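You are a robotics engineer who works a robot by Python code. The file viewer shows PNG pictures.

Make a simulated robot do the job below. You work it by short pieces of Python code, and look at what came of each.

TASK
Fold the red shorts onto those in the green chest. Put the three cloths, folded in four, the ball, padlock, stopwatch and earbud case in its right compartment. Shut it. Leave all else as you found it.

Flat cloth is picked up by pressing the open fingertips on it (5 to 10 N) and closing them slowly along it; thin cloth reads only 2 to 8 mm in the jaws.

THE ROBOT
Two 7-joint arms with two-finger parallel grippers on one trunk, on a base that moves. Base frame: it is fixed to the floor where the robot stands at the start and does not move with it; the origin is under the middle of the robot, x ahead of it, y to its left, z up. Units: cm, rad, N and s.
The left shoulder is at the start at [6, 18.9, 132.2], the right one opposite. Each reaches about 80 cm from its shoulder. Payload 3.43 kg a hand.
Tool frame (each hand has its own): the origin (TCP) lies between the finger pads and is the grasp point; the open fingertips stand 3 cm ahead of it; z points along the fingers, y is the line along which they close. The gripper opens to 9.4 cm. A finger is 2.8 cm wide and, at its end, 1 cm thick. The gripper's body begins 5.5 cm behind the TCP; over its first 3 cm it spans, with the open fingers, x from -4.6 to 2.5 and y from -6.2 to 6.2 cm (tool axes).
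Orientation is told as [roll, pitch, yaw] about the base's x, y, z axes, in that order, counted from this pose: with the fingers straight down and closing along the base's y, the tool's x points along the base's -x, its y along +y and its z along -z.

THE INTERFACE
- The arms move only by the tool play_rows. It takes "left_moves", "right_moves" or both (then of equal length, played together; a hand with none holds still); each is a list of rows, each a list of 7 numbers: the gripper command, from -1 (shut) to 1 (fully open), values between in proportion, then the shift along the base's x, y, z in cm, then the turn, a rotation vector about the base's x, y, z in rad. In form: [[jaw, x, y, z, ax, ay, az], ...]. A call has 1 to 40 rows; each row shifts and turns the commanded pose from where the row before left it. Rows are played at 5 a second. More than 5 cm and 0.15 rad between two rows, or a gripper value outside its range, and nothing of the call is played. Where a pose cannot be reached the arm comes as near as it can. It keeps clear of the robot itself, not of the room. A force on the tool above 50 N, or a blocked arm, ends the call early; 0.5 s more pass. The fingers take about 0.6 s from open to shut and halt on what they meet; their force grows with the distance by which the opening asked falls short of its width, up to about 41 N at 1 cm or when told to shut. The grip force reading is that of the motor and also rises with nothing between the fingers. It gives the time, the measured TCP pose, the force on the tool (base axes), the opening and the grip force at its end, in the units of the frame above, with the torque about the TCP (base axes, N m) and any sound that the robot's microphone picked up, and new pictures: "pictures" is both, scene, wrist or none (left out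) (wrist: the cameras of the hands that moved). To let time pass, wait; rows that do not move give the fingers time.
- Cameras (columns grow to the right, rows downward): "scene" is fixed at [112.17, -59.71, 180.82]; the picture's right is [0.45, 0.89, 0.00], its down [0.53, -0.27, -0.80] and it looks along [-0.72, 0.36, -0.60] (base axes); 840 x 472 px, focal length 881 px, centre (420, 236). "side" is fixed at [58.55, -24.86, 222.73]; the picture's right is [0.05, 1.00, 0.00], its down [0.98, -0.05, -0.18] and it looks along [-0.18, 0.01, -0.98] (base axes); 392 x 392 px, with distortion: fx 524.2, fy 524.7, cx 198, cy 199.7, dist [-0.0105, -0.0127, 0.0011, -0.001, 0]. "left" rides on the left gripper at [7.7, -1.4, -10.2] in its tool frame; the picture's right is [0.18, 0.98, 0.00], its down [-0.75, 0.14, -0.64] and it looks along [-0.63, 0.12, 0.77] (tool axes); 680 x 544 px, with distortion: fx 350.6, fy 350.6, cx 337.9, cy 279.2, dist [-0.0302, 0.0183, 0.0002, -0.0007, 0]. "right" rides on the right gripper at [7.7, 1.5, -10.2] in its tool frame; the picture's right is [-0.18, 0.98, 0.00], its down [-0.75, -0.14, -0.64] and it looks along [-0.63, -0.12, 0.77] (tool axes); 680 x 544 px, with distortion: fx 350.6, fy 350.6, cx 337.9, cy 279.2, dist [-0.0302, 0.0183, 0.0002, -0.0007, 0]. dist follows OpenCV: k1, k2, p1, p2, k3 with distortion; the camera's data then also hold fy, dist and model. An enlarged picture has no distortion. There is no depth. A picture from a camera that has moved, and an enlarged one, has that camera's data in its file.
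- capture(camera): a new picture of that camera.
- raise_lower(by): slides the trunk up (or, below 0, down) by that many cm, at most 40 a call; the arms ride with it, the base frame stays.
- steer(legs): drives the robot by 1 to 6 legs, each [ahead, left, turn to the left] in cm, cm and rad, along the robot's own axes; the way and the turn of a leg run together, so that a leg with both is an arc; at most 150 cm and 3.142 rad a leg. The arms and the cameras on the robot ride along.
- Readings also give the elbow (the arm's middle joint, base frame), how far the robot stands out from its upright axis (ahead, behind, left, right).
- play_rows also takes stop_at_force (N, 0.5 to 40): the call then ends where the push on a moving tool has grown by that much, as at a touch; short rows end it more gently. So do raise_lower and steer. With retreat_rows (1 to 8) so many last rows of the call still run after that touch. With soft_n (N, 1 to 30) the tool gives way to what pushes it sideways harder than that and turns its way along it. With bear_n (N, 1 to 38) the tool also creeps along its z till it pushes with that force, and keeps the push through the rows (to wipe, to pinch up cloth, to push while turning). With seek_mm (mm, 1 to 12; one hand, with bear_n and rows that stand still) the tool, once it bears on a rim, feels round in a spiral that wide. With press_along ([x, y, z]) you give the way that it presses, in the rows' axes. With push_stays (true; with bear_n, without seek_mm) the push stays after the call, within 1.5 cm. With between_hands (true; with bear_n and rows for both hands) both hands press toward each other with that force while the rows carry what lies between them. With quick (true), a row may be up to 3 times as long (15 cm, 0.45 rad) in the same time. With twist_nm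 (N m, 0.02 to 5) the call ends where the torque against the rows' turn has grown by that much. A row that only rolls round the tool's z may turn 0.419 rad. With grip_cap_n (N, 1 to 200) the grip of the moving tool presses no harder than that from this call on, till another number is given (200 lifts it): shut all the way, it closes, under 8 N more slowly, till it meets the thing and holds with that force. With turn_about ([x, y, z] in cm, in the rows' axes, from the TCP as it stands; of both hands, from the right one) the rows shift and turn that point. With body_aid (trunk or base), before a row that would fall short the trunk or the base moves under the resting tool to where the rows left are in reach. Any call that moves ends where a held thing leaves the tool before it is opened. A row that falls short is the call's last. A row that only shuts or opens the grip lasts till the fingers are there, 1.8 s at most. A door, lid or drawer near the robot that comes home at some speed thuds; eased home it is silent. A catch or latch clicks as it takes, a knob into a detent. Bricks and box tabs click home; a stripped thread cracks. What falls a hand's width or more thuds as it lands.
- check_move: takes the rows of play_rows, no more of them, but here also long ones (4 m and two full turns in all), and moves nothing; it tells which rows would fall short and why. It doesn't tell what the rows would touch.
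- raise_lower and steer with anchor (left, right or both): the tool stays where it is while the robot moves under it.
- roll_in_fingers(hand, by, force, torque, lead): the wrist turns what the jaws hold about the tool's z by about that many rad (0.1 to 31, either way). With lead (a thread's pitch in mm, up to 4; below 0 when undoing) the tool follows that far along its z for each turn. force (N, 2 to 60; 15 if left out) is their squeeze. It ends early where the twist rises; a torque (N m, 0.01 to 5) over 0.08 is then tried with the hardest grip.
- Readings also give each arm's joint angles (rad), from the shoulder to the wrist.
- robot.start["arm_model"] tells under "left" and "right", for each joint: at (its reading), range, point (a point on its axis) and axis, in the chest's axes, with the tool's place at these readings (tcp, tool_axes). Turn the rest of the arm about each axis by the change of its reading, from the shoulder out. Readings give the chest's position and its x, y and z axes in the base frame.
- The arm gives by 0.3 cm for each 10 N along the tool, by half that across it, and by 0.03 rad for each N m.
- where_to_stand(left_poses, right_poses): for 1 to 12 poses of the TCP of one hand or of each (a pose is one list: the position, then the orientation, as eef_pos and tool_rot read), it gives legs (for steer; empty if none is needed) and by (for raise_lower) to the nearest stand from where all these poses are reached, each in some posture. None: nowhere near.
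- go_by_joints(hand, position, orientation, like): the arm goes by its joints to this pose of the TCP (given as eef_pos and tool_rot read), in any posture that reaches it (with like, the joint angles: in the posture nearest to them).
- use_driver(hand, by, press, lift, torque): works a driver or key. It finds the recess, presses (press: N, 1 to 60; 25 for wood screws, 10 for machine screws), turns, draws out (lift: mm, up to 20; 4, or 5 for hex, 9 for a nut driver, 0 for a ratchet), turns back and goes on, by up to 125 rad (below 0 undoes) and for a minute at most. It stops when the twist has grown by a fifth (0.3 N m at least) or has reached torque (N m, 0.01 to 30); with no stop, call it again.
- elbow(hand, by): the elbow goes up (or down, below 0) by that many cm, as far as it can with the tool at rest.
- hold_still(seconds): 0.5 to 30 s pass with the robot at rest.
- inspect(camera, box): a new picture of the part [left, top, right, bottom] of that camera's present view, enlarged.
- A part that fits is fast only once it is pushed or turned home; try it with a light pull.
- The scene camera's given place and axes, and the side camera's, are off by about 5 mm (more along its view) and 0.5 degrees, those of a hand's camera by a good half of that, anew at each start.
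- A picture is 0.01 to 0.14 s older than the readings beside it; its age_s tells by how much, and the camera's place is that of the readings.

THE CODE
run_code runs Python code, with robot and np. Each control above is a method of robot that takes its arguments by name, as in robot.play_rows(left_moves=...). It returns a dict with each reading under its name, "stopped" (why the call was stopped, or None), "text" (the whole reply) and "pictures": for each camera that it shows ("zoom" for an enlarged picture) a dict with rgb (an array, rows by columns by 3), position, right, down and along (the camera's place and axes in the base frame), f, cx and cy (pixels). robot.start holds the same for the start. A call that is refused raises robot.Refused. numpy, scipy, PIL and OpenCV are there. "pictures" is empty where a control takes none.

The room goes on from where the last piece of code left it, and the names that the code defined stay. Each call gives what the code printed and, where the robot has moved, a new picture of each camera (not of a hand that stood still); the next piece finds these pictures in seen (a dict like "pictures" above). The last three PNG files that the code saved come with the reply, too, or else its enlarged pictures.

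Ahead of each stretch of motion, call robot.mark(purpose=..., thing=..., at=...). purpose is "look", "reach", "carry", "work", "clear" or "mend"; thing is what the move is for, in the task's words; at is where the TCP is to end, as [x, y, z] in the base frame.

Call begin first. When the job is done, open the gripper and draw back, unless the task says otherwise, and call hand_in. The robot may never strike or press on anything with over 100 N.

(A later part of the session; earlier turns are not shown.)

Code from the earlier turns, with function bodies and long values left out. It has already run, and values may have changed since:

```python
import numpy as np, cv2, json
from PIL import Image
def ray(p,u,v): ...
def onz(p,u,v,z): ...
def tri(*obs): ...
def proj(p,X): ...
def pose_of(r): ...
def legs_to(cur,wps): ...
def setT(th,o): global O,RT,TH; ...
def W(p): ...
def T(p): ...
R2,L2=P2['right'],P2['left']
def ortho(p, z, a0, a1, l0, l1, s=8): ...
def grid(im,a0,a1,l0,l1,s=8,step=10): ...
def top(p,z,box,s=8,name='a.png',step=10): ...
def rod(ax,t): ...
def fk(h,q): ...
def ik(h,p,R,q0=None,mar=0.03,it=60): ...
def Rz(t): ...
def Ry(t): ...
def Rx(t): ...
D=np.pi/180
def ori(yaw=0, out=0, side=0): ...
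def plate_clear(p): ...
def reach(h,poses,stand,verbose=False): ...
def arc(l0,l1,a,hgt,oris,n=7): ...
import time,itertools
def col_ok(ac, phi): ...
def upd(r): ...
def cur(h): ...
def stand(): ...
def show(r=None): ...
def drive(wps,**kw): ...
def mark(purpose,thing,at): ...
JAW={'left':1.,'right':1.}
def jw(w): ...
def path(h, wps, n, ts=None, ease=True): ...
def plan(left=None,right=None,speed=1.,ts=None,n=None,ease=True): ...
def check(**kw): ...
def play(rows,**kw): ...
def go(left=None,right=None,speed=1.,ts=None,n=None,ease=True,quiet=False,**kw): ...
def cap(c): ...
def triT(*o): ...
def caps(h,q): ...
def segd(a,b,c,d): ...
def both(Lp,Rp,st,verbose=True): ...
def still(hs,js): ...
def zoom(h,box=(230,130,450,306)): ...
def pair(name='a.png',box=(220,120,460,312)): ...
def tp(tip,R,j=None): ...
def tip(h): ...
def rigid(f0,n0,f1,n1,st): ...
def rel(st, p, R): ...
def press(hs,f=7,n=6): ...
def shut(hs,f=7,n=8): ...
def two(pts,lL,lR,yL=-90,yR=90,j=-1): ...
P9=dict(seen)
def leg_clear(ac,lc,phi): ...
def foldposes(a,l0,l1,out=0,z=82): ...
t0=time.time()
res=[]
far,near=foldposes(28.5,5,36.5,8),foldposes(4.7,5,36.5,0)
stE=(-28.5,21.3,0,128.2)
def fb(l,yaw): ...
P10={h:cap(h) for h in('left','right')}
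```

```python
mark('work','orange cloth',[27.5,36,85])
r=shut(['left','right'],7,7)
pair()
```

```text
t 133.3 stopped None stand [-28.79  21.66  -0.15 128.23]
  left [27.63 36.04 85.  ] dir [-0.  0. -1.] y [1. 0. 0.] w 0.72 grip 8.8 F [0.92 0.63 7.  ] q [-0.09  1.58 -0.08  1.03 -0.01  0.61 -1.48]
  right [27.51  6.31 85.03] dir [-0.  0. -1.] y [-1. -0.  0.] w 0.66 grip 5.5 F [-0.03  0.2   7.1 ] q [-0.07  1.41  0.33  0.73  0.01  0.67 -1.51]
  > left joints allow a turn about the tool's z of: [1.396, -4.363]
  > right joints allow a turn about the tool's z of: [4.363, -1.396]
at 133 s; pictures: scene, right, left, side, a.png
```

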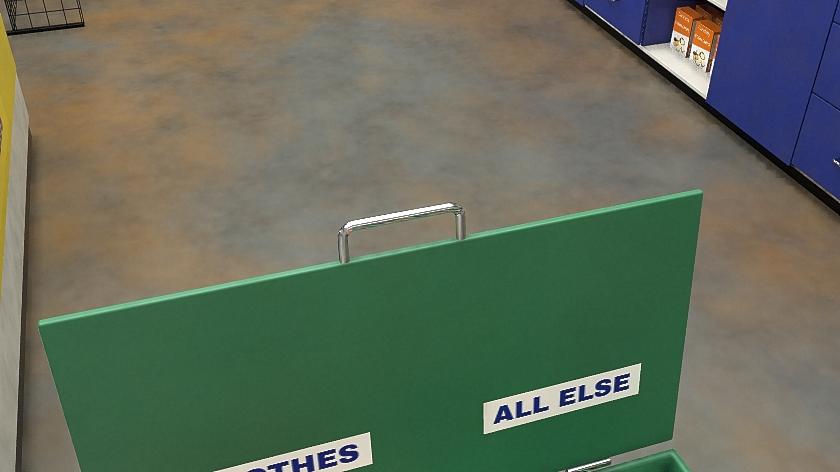

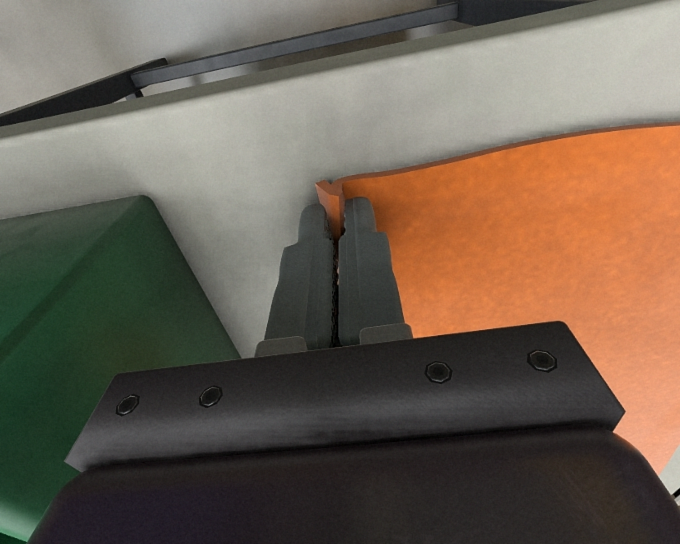

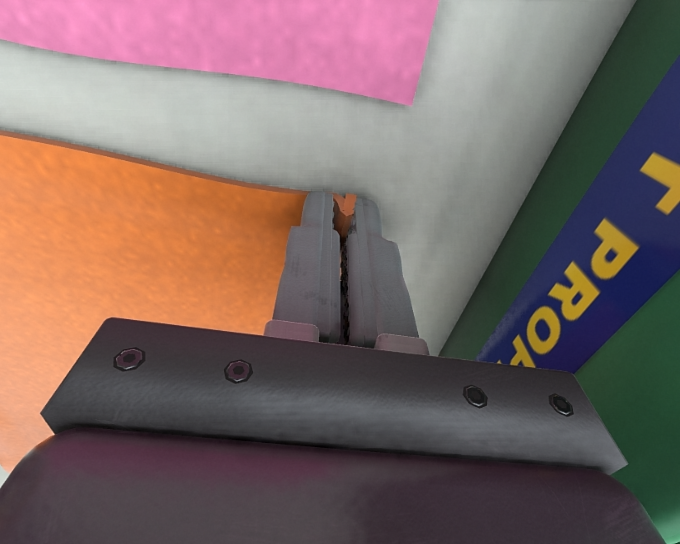

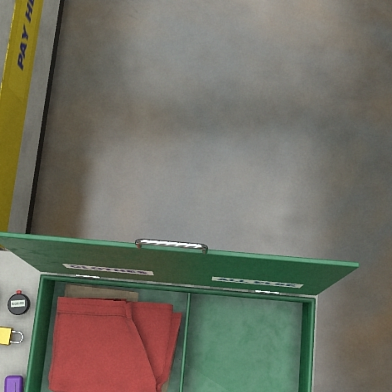

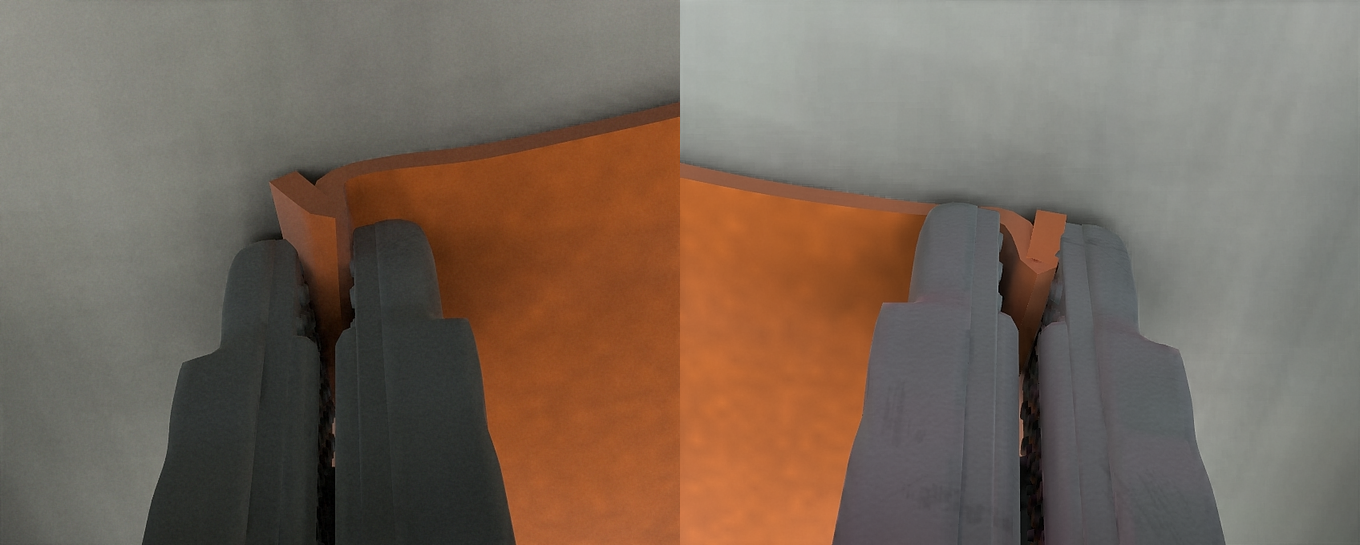

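```python
def two4(pts,yL=-90,yR=90,j=-1):
    return [tp([a,lL,z],ori(yL,t),j) for a,z,t,lL,lR in pts],[tp([a,lR,z],ori(yR,t),j) for a,z,t,lL,lR in pts]
r=go(left=[([27.5,36.04,86.2],None,-1)],right=[([27.4,6.3,86.2],None,-1)],n=3)
Lw,Rw=two4([(25.5,86.5,3,36.1,6.3),(21.5,90,10,36.3,6.4),(16,90.5,20,36.6,6.6),(10.5,87.5,30,36.9,6.9)])
check(left=Lw,right=Rw)
mark('work','orange cloth',Lw[-1][0])
r=go(left=Lw,right=Rw,speed=.6)
P11={h:cap(h) for h in('left','right')}
_=top(P11['left'],81.9,(-5,25,20,50),20,'a.png',5);_=top(P11['right'],81.9,(-5,25,-5,25),20,'b.png',5)
```

```text
t 134.5 stopped None stand [-28.79  21.66  -0.15 128.23]
  left [27.5 36.  85.9] dir [-0.  0. -1.] y [ 1.  0. -0.] w 0.63 grip 5.6 F [ 0.06 -0.4  -0.4 ] q [-0.09  1.53 -0.07  1.08 -0.01  0.59 -1.48]
  right [27.35  6.27 85.84] dir [-0.  0. -1.] y [-1. -0.  0.] w 0.42 grip 40.8 F [ 0.2   0.03 -0.1 ] q [-0.07  1.36  0.35  0.78  0.01  0.65 -1.51]
  > left joints allow a turn about the tool's z of: [1.396, -4.363]
  > right joints allow a turn about the tool's z of: [4.363, -1.396]
rows 7
left hand would fall short: row 5, 7 (row 5: joint 3 at its end (1 is at the shoulder); short by 1.7 cm and 0.052 rad; another posture of the arm reaches the last pose; with body_aid the robot looks for a place from which the rows are in reach)
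right hand would fall short: row 5 (row 5: joint 3 at its end (1 is at the shoulder); short by 1.7 cm and 0.052 rad; another posture of the arm reaches the last pose; with body_aid the robot looks for a place from which the rows are in reach)
t 136.9 stopped None stand [-28.78  21.66  -0.15 128.23]
  left [14.91 36.67 93.18] dir [ 0.34 -0.01 -0.94] y [ 0.94 -0.    0.34] w 0.6 grip 4.8 F [-0.17 -0.93 -0.9 ] q [-0.12  0.17  1.67  0.91 -0.75  0.05 -0.71]
  right [15.03  6.63 93.16] dir [ 0.34  0.   -0.94] y [-0.94  0.01 -0.34] w 0.39 grip 41.1 F [-0.41  0.75  0.  ] q [-0.13  0.18  1.68  0.89 -0.66  0.07 -0.79]
  > left hand out of reach, approached as far as the arm can: row 8 (row 8: joint 3 at its end (1 is at the shoulder); short by 1.5 cm and 0.035 rad)
  > right hand out of reach, approached as far as the arm can: row 8 (row 8: joint 3 at its end (1 is at the shoulder); short by 1.6 cm and 0.052 rad)
  > left joints allow a turn about the tool's z of: [4.363, -3.84]
  > right joints allow a turn about the tool's z of: [3.84, -4.363]
at 137 s; pictures: scene, right, left, side, a.png, b.png
```

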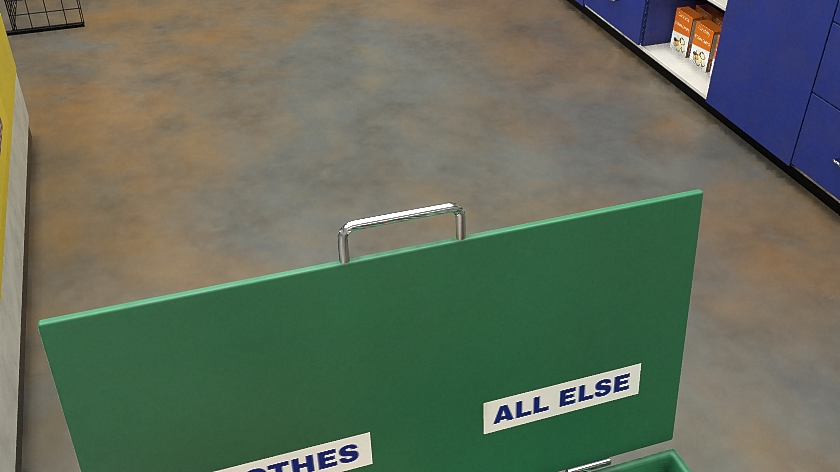

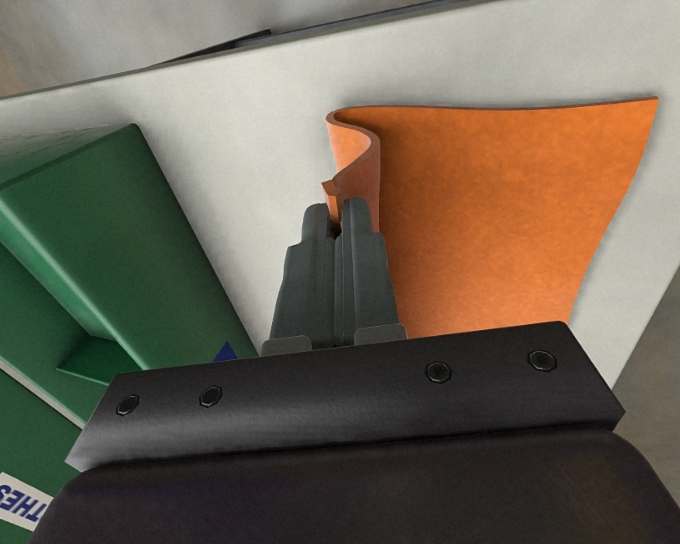

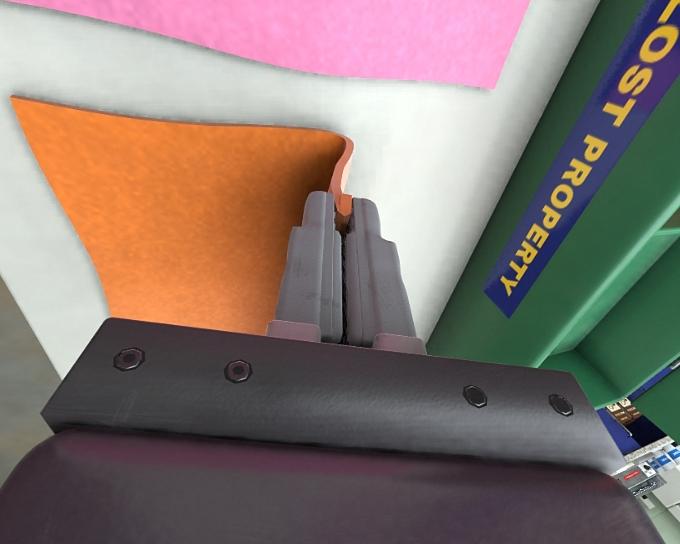

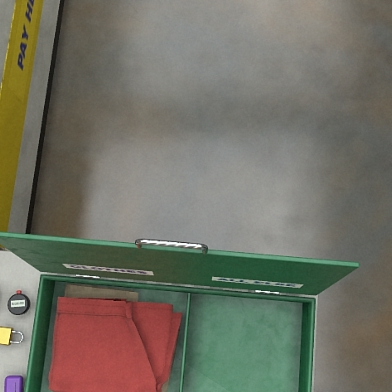

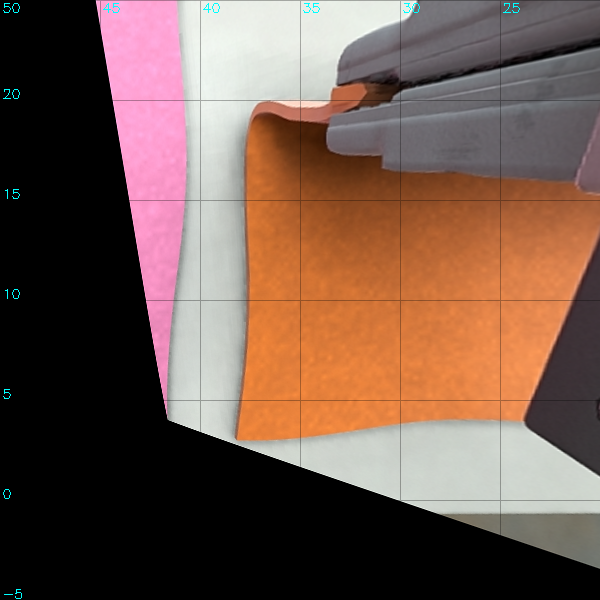

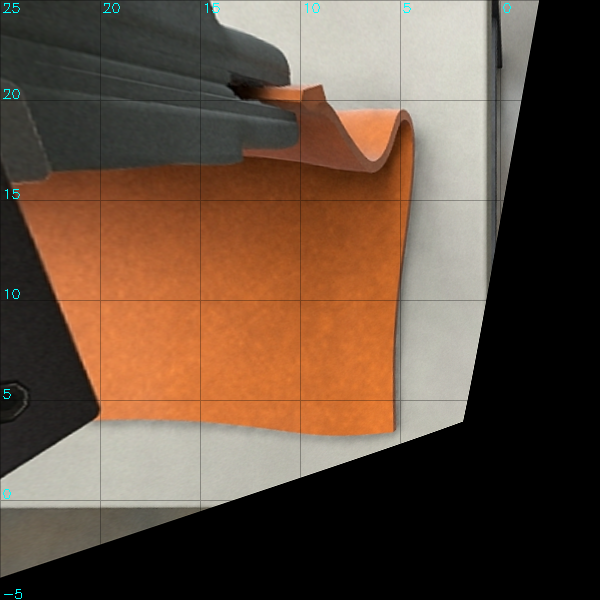

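```python
def chk(**kw):
    rows=plan(**kw);t=robot.check_move(**{k:v[:40] for k,v in rows.items()})['text'];return t
def two5(pts,j=-1):
    return [tp([a,lL,z],ori(-90,t,-s),j) for a,z,t,s,lL,lR in pts],[tp([a,lR,z],ori(90,t,s),j) for a,z,t,s,lL,lR in pts]
for t1,t2,s in((15,12,0),(12,8,0),(25,32,0),(22,26,0),(22,28,10),(25,30,-8),(20,20,0),(20,20,10)):
    Lw,Rw=two5([(10.8,87.5,t1,s,36.6,6.8),(6.8,83.5,t2,s,36.4,7.1),(3,83.8,t2,s,36.4,7.1)])
    print(t1,t2,s,chk(left=Lw,right=Rw,n=12))
```

```text
15 12 0 every row is in reach
12 8 0 every row is in reach
25 32 0 left hand would fall short: row 6 (row 6: joint 3, 5 at its end (1 is at the shoulder); short by 1.8 cm and 0.035 rad; another posture of the arm reaches the last pose; with body_aid the robot looks for a place from which the rows are in reach)
right hand would fall short: row 6 (row 6: joint 3, 5 at its end (1 is at the shoulder); short by 0.9 cm and 0.017 rad; another posture of the arm reaches the last pose; with body_aid the robot looks for a place from which the rows are in reach)
22 26 0 left hand would fall short: row 7 (row 7: joint 3, 5 at its end (1 is at the shoulder); short by 1.8 cm and 0.017 rad; another posture of the arm reaches the last pose; with body_aid the robot looks for a place from which the rows are in reach)
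right hand would fall short: row 8 (row 8: joint 3, 5 at its end (1 is at the shoulder); short by 1.6 cm and 0.035 rad; another posture of the arm reaches the last pose; with body_aid the robot looks for a place from which the rows are in reach)
22 28 10 left hand would fall short: row 2, 3, 4, 5, 8 (row 2: joint 3 at its end (1 is at the shoulder); short by 1.0 cm and 0.035 rad; another posture of the arm reaches the last pose; with body_aid the robot looks for a place from which the rows are in reach)
right hand would fall short: row 2, 3, 4, 5, 8 (row 2: joint 3 at its end (1 is at the shoulder); short by 0.9 cm and 0.017 rad; another posture of the arm reaches the last pose; with body_aid the robot looks for a place from which the rows are in reach)
25 30 -8 every row is in reach
20 20 0 left hand would fall short: row 9 (row 9: joint 3, 5 at its end (1 is at the shoulder); short by 0.8 cm and 0.017 rad; another posture of the arm reaches the last pose; with body_aid the robot looks for a place from which the rows are in reach)
right hand would fall short: row 10 (row 10: joint 3, 5 at its end (1 is at the shoulder); short by 1.6 cm and 0.017 rad; another posture of the arm reaches the last pose; with body_aid the robot looks for a place from which the rows are in reach)
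20 20 10 left hand would fall short: row 2, 3, 4, 5, 6, 7, 8 (row 2: joint 3 at its end (1 is at the shoulder); short by 1.0 cm and 0.035 rad; another posture of the arm reaches the last pose; with body_aid the robot looks for a place from which the rows are in reach)
right hand would fall short: row 2 (row 2: joint 3 at its end (1 is at the shoulder); short by 0.7 cm and 0.017 rad; another posture of the arm reaches the last pose; with body_aid the robot looks for a place from which the rows are in reach)
at 137 s; pictures: scene, side
```

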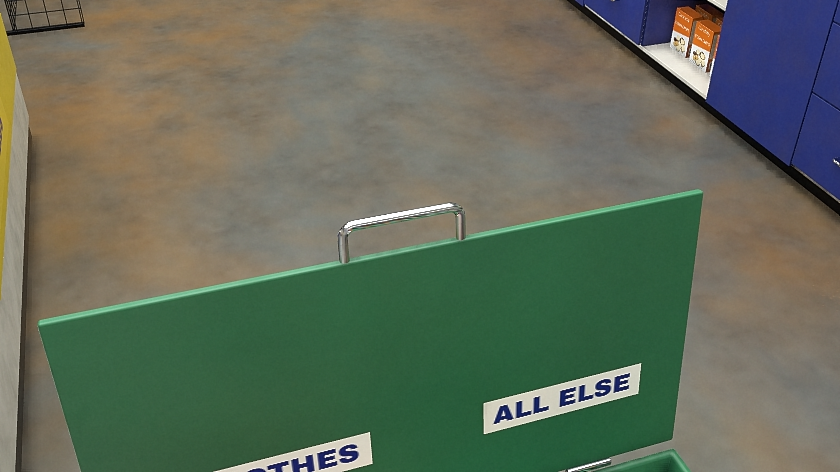

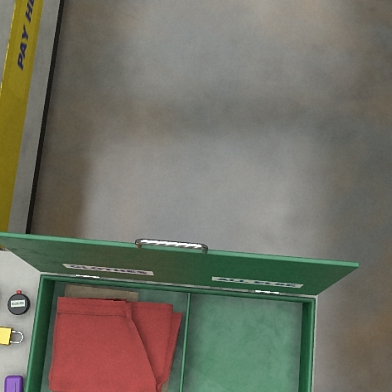

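```python
def go(left=None,right=None,speed=1.,ts=None,n=None,ease=True,quiet=False,force=False,**kw):
    rows=plan(left,right,speed,ts,n,ease)
    t=robot.check_move(**{k:v[:40] for k,v in rows.items()})['text']
    if 'every row is in reach' not in t and not force:
        raise RuntimeError(t)
    r=play(rows,**kw)
    if not quiet or r['stopped']:show()
    return r
Lw,Rw=two5([(10.6,87.5,15,0,36.6,6.8),(6.7,83.3,13,0,36.6,6.9)])
mark('work','orange cloth',Lw[-1][0])
r=go(left=Lw,right=Rw,n=8)
Lw,Rw=two5([(6.3,83.4,13,0,36.6,6.9)],jw(3))
r=go(left=Lw,right=Rw,n=3)
pair()
```

```text
t 139.4 stopped None stand [-28.79  21.66  -0.15 127.89]
  left [ 5.9  36.58 86.22] dir [ 0.23  0.01 -0.97] y [0.97 0.   0.23] w 0.6 grip 4.1 F [-0.1  -0.01 -0.3 ] q [-0.17  0.36  1.65  1.05 -2.84  0.15  1.44]
  right [ 5.96  6.86 86.34] dir [ 0.23 -0.   -0.97] y [-0.97 -0.   -0.23] w 0.42 grip 40.9 F [-0.16 -0.32  2.8 ] q [-0.18  0.36  1.64  1.07 -2.87  0.16  1.48]
  > left joints allow a turn about the tool's z of: [4.363, -1.396]
  > right joints allow a turn about the tool's z of: [1.571, -4.363]
t 141.3 stopped None stand [-28.79  21.66  -0.15 127.88]
  left [ 5.66 36.64 86.31] dir [ 0.23  0.01 -0.97] y [ 0.97 -0.    0.23] w 3.0 grip 0.0 F [ 0.   0.  -0.8] q [-0.16  0.35  1.66  1.06 -2.85  0.15  1.44]
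  right [ 5.66  6.94 86.28] dir [ 0.22  0.   -0.97] y [-0.97 -0.01 -0.22] w 3.0 grip 0.1 F [ 0.23 -0.17  0.  ] q [-0.18  0.35  1.66  1.05 -2.87  0.14  1.47]
  > left joints allow a turn about the tool's z of: [4.363, -1.396]
  > right joints allow a turn about the tool's z of: [1.571, -4.363]
at 141 s; pictures: scene, right, left, side, a.png
```

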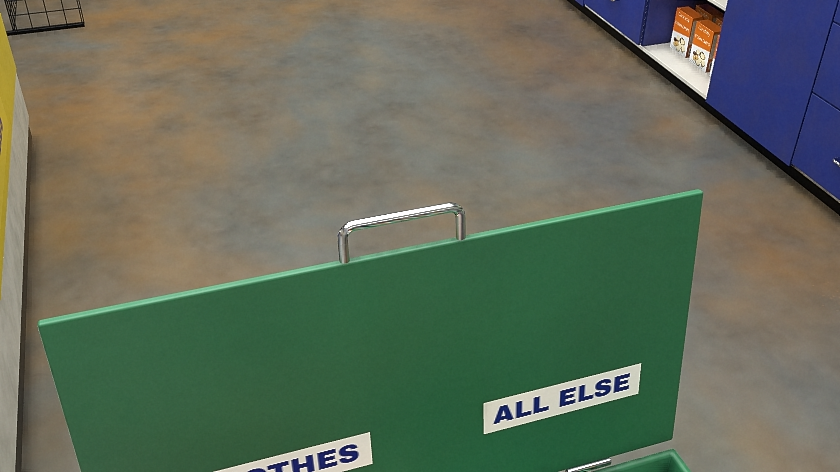

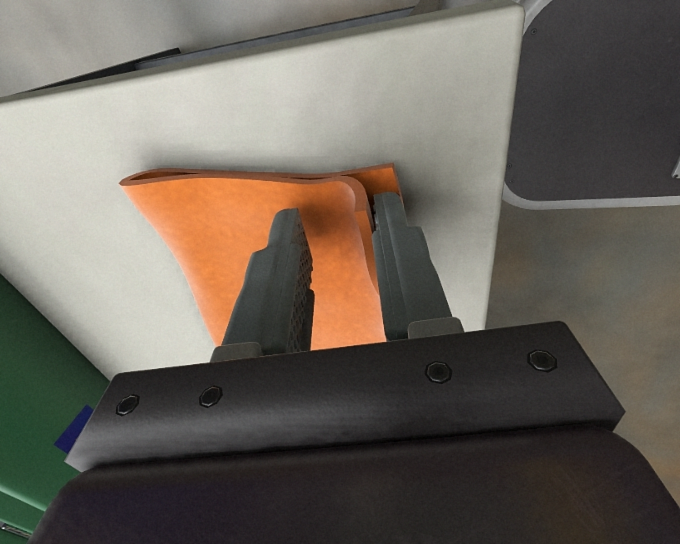

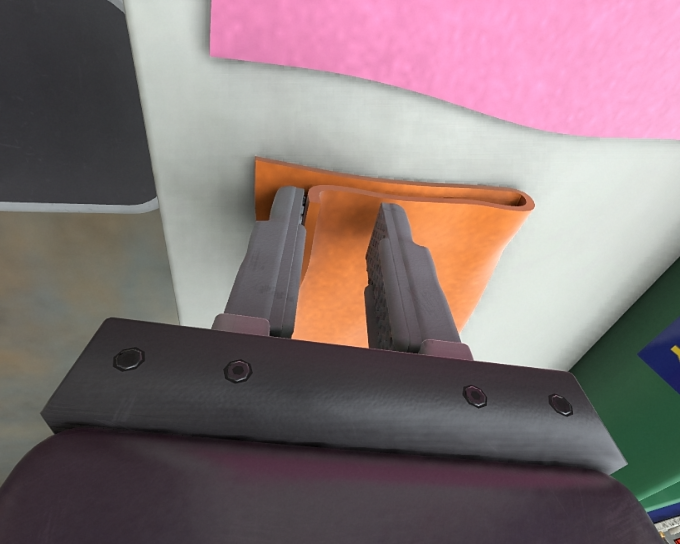

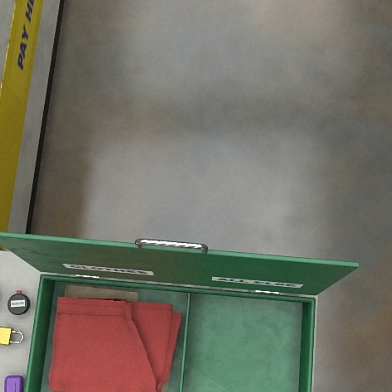

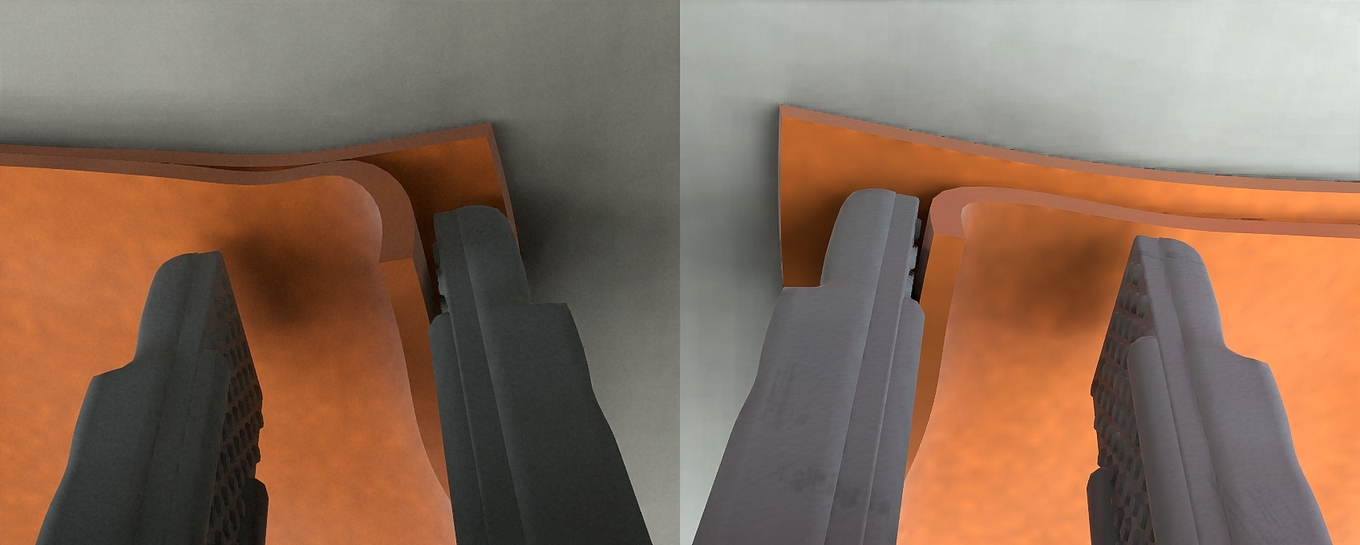

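```python
Lw=[tp([5.4,36.6,86.5],ori(-90,11),jw(3)),tp([8,40,94],ori(-90,3),jw(3.5)),([14,46,104],ori(-90,0),jw(4))]
Rw=[tp([5.4,6.9,86.5],ori(90,11),jw(3)),tp([7,11,94],ori(60,2),jw(4.5)),([9.8,21.5,96],ori(0,0),jw(6))]
print(chk(left=Lw,right=Rw,ts=[.2,.5,1]))
mark('clear','orange cloth',[9.8,21.5,96])
r=go(left=Lw,right=Rw,ts=[.2,.5,1])
P12={h:cap(h) for h in('left','right')}
_=top(P12['left'],82.2,(-5,25,-2,48),18,'a.png',5);_=top(P12['right'],82.2,(-5,25,-2,48),18,'b.png',5)
```

```text
left hand would fall short: row 12, 13, 14, 15, 16 (row 12: joint 5 at its end (1 is at the shoulder); short by 1.0 cm and 0.0 rad; another posture of the arm reaches the last pose; with body_aid the robot looks for a place from which the rows are in reach)
Traceback (most recent call last):
  File "code51", line 6, in <module>
    r=go(left=Lw,right=Rw,ts=[.2,.5,1])
  File "code50", line 6, in go
    raise RuntimeError(t)
RuntimeError: left hand would fall short: row 12, 13, 14, 15, 16 (row 12: joint 5 at its end (1 is at the shoulder); short by 1.0 cm and 0.0 rad; another posture of the arm reaches the last pose; with body_aid the robot looks for a place from which the rows are in reach)
at 141 s; pictures: scene, side
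```

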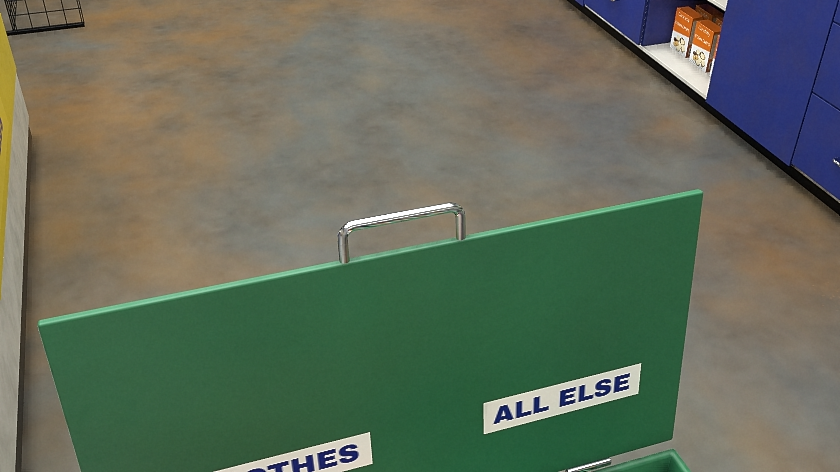

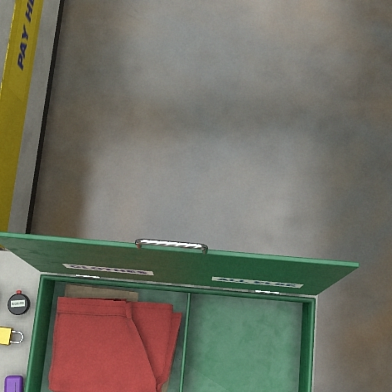

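```python
for s in (-12,-6,6,12):
    Lw=[tp([5.4,36.6,86.5],ori(-90,11,s*.3),jw(3)),tp([8,40,94],ori(-90,3,s),jw(3.5)),([14,46,104],ori(-90,0,s*.5),jw(4))]
    print(s,chk(left=Lw,right=Rw,ts=[.2,.5,1]))
```

```text
-12 left hand would fall short: row 2, 4, 6, 15, 16 (row 2: joint 3, 5 at its end (1 is at the shoulder); short by 0.8 cm and 0.035 rad; another posture of the arm reaches the last pose; with body_aid the robot looks for a place from which the rows are in reach)
-6 left hand would fall short: row 3, 14, 15, 16 (row 3: joint 3, 5 at its end (1 is at the shoulder); short by 1.1 cm and 0.035 rad; another posture of the arm reaches the last pose; with body_aid the robot looks for a place from which the rows are in reach)
6 every row is in reach
12 every row is in reach
at 141 s; pictures: scene, side
```

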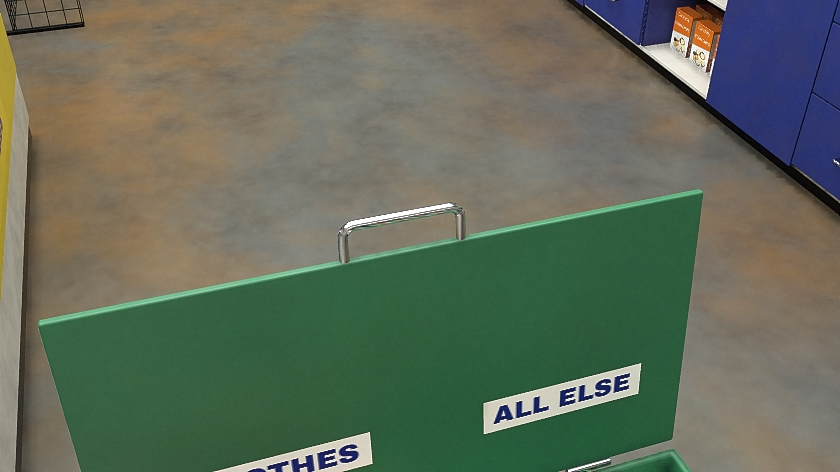

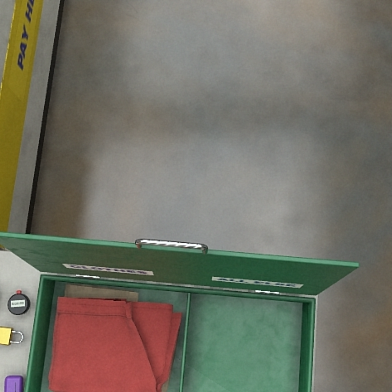

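```python
s=8
Lw=[tp([5.4,36.6,86.5],ori(-90,11,s*.3),jw(3)),tp([8,40,94],ori(-90,3,s),jw(3.5)),([14,46,104],ori(-90,0,s*.4),jw(4))]
mark('clear','orange cloth',[9.8,21.5,96])
r=go(left=Lw,right=Rw,ts=[.2,.5,1])
P12={h:cap(h) for h in('left','right')}
_=top(P12['left'],82.2,(-5,25,-2,48),18,'a.png',5);_=top(P12['right'],82.2,(-5,25,-2,48),18,'b.png',5)
```

```text
t 147.7 stopped None stand [-28.79  21.66  -0.15 128.19]
  left [ 13.99  46.01 103.95] dir [ 0.    0.04 -1.  ] y [1. 0. 0.] w 3.9 grip 0.0 F [ 0.11 -0.09 -0.1 ] q [ 0.13  0.89 -0.25  2.17 -0.14  0.33 -1.56]
  right [ 9.72 21.48 95.92] dir [ 0.  0. -1.] y [0. 1. 0.] w 5.94 grip 0.0 F [-0.38 -0.15  0.  ] q [-0.53  0.7   0.59  1.57  0.01  0.28  0.52]
  > left joints allow a turn about the tool's z of: [1.396, -4.538]
  > right joints allow a turn about the tool's z of: [2.443, -3.491]
at 148 s; pictures: scene, right, left, side, a.png, b.png
```

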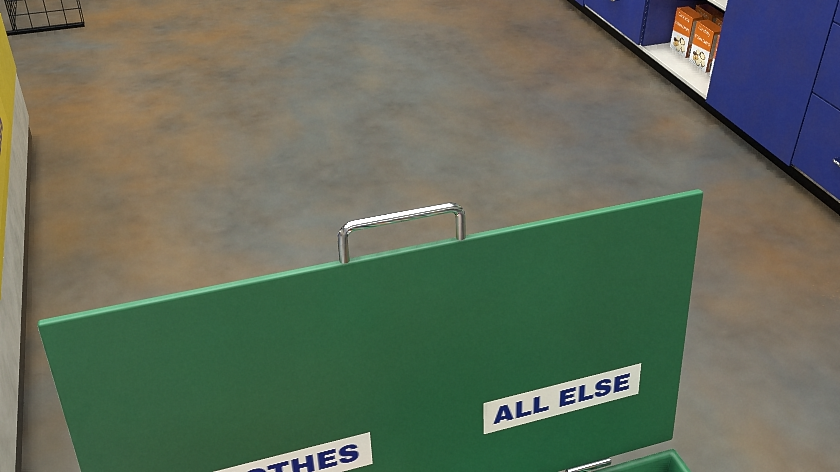

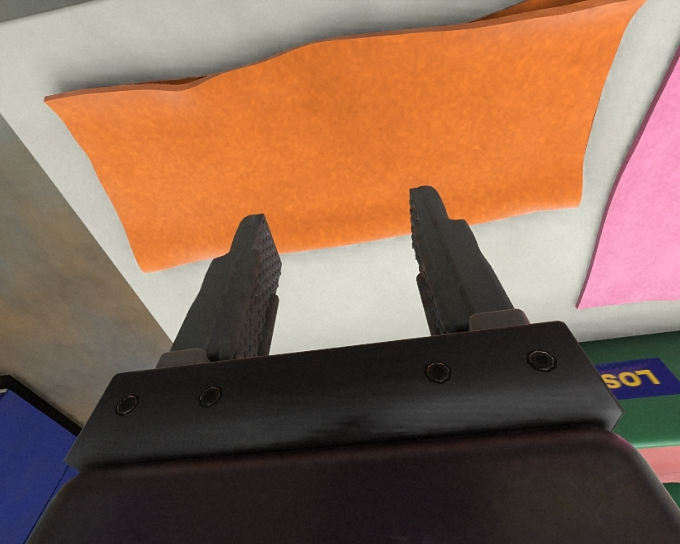

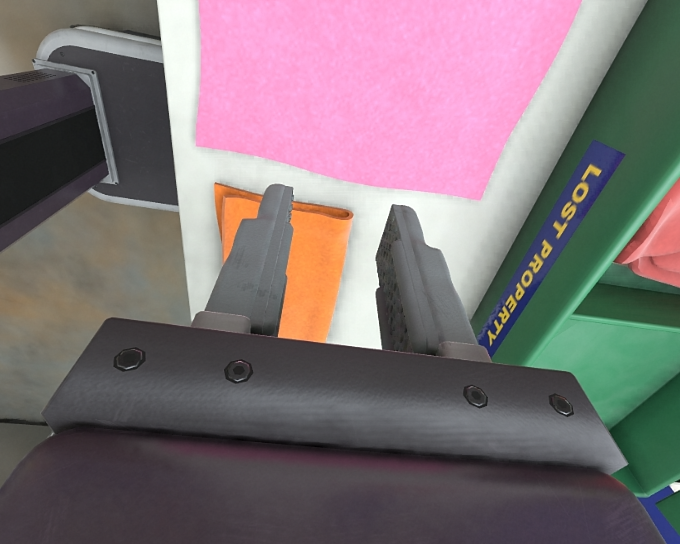

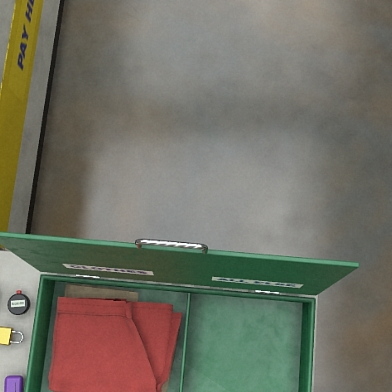

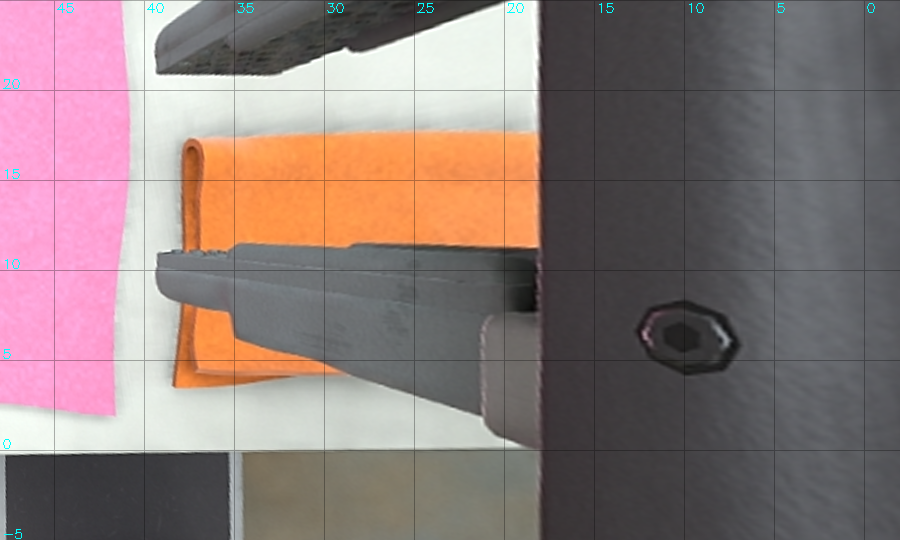

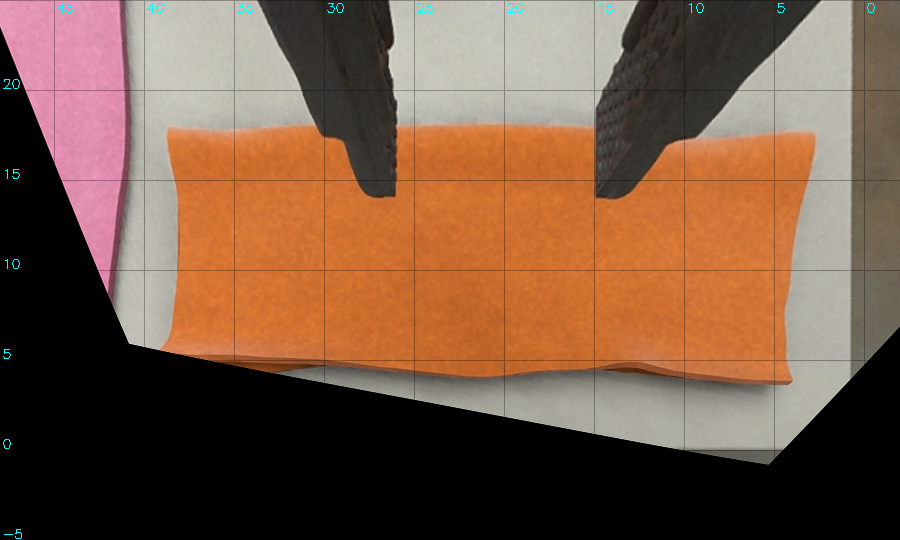

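```python
mark('reach','orange cloth',[10.6,21.2,85.3])
r=go(right=[([10.6,21.2,86.2],ori(0),jw(6))],speed=.8,quiet=True)
r=press(['right'],7,5)
def shut(hs,f=7,n=6):
    rows={h+'_moves':[[float(j),0,0,-0.06,0,0,0] for j in list(np.linspace(JAW[h],-1,n+1)[1:])+[-1]] for h in hs}
    r=play(rows,bear_n=f,press_along=[0,0,-1]);show();return r
mark('work','orange cloth',[10.6,21.2,85.3])
r=shut(['right'],7,8)
Image.fromarray(zoom('left',(170,120,410,312))['rgb']).save('a.png')
```

```text
t 150.6 stopped None stand [-28.79  21.66  -0.15 128.19]
  left [ 13.94  46.03 103.96] dir [ 0.    0.04 -1.  ] y [1. 0. 0.] w 3.9 grip 0.1 F [ 0.01 -0.1  -0.2 ] q [ 0.13  0.89 -0.25  2.17 -0.14  0.33 -1.56]
  right [10.61 21.2  85.48] dir [ 0.  0. -1.] y [0. 1. 0.] w 5.94 grip 0.1 F [ 0.08 -1.3   5.1 ] q [-0.51  1.03  0.59  1.32  0.    0.19  0.51]
  > right joints allow a turn about the tool's z of: [2.443, -3.491]
t 158.1 stopped None stand [-28.79  21.66  -0.15 128.18]
  left [ 13.93  46.02 103.98] dir [ 0.    0.04 -1.  ] y [1. 0. 0.] w 3.9 grip 0.1 F [ 0.1   0.01 -0.1 ] q [ 0.13  0.89 -0.25  2.17 -0.14  0.33 -1.56]
  right [10.62 21.21 85.63] dir [-0.  0. -1.] y [-0.  1.  0.] w 0.9 grip 41.0 F [-1.02  0.06 11.1 ] q [-0.51  1.03  0.59  1.32  0.01  0.2   0.49]
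  > right joints allow a turn about the tool's z of: [2.443, -3.491]
at 158 s; pictures: scene, right, side, a.png
```

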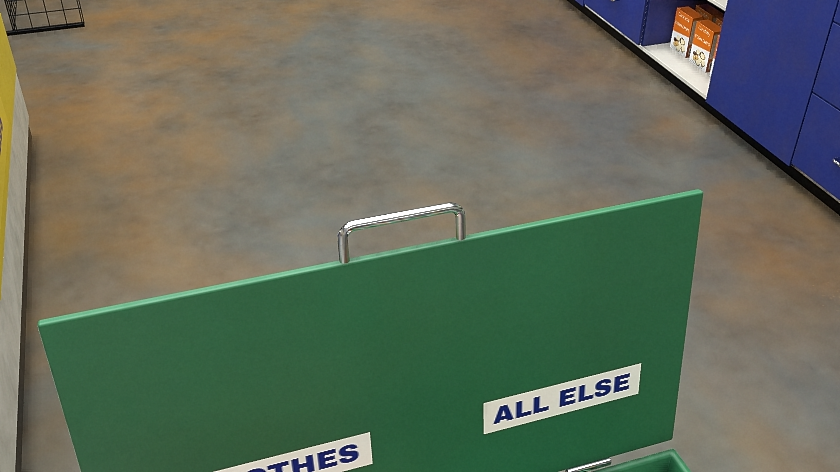

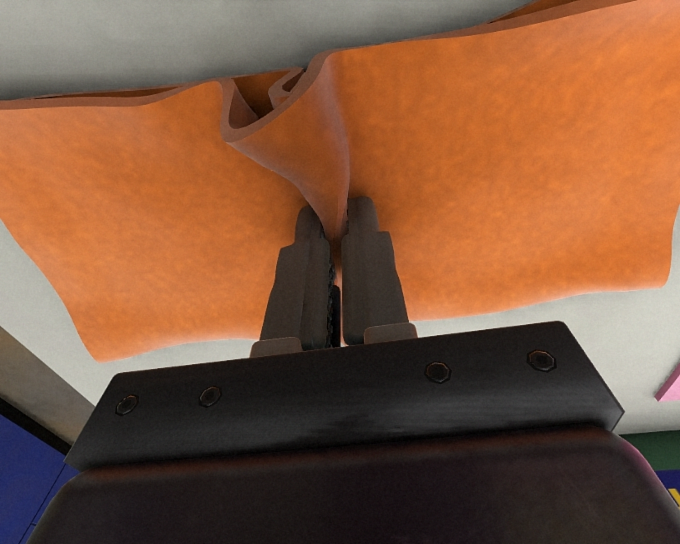

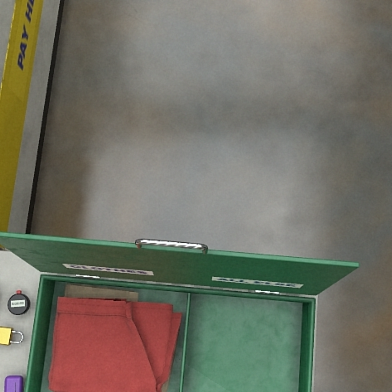

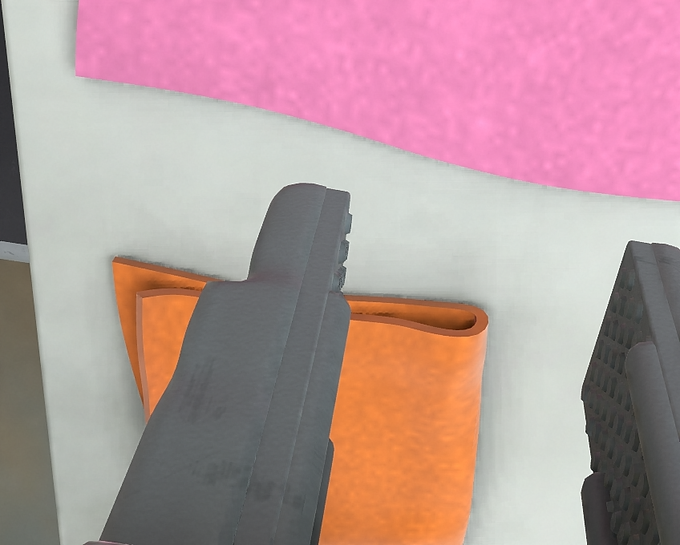

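```python
mark('carry','orange cloth',[16,21.2,112])
r=go(right=[([10.6,21.2,100],ori(0),-1),([14,21,110],ori(25),-1)],speed=.7)
P13={h:cap(h) for h in('left','right')}
Image.fromarray(P13['left']['rgb']).save('a.png')
```

```text
t 161.2 stopped None stand [-28.79  21.66  -0.15 128.19]
  left [ 13.94  46.02 103.99] dir [ 0.    0.05 -1.  ] y [1. 0. 0.] w 3.9 grip 0.0 F [ 0.1   0.01 -0.2 ] q [ 0.13  0.88 -0.25  2.17 -0.14  0.33 -1.56]
  right [ 14.04  20.98 109.68] dir [-0.01 -0.   -1.  ] y [-0.42  0.91 -0.  ] w 0.81 grip 41.1 F [-0.13  0.18 -0.1 ] q [-0.46  0.47  0.42  1.59 -0.    0.66  0.03]
  > right joints allow a turn about the tool's z of: [2.967, -2.967]
at 161 s; pictures: scene, right, side, a.png
```

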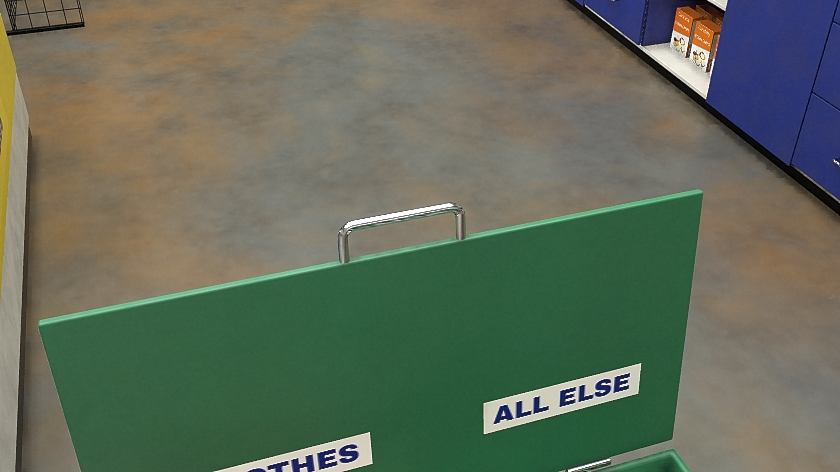

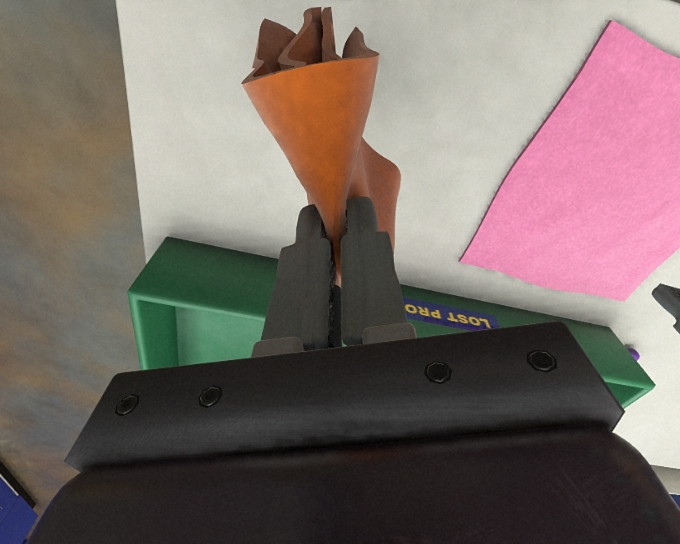

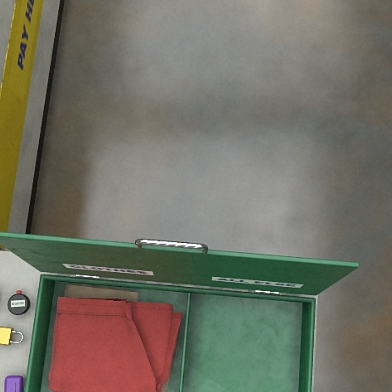

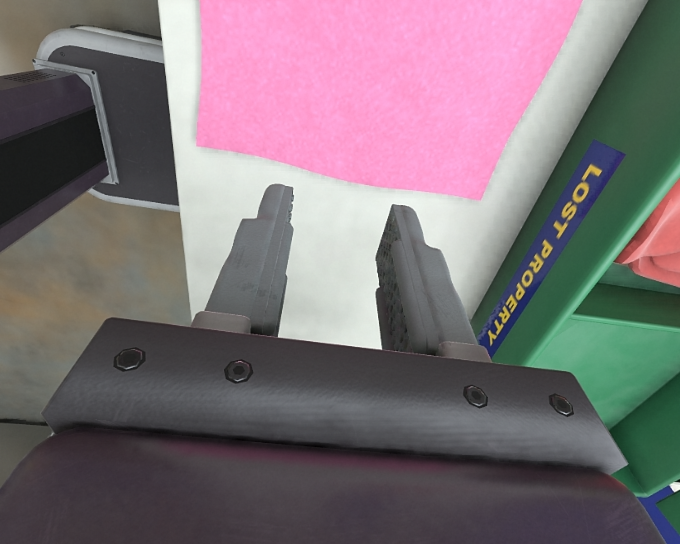

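```python
mark('carry','orange cloth',[62,24.3,102])
r=go(right=[([17,19,114],ori(88,4),-1)],speed=.9,quiet=True)
r=drive([(-6,28,0)])
Rw=[tp([54,24.5,108.5],ori(90,18),-1),tp([64.5,24.3,99.5],ori(90,27),-1)]
r=go(right=Rw,speed=.8)
zs=robot.inspect(camera='side',box=[160,260,330,392])
```

```text
t 168.8 stopped stopped in leg 1: the robot was blocked (the scanner: something stands in the base's way); the commanded pose is now the measured one stand [-20.41  23.51   0.14 128.19]
  left [ 22.28  48.3  103.96] dir [ 0.    0.05 -1.  ] y [1. 0. 0.] w 3.9 grip 0.0 F [ 0.11 -0.09 -0.3 ] q [ 0.13  0.89 -0.25  2.17 -0.14  0.33 -1.56]
  right [ 25.33  21.23 113.99] dir [ 0.07  0.01 -1.  ] y [-1.    0.03 -0.07] w 0.78 grip 39.9 F [-0.2  -0.03 -0.4 ] q [-0.4   0.41  0.38  1.58 -0.03  0.7  -1.11]
  > stops so far: 1
  > stopped in leg 1: the robot was blocked (the scanner: something stands in the base's way); the commanded pose is now the measured one
Traceback (most recent call last):
  File "code56", line 6, in <module>
    r=go(right=Rw,speed=.8)
  File "code50", line 6, in go
    raise RuntimeError(t)
RuntimeError: right hand would fall short: row 7, 8, 9, 10, 11, 12, 13, 14 (row 7: joint 6 at its end (1 is at the shoulder); short by 2.7 cm and 0.017 rad; no clear posture reaches the last pose from here; it does with the base 20.0 cm ahead and 0.0 to the left; with body_aid the robot looks for a place from which the rows are in reach)
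at 169 s; pictures: scene, right, left, side
```

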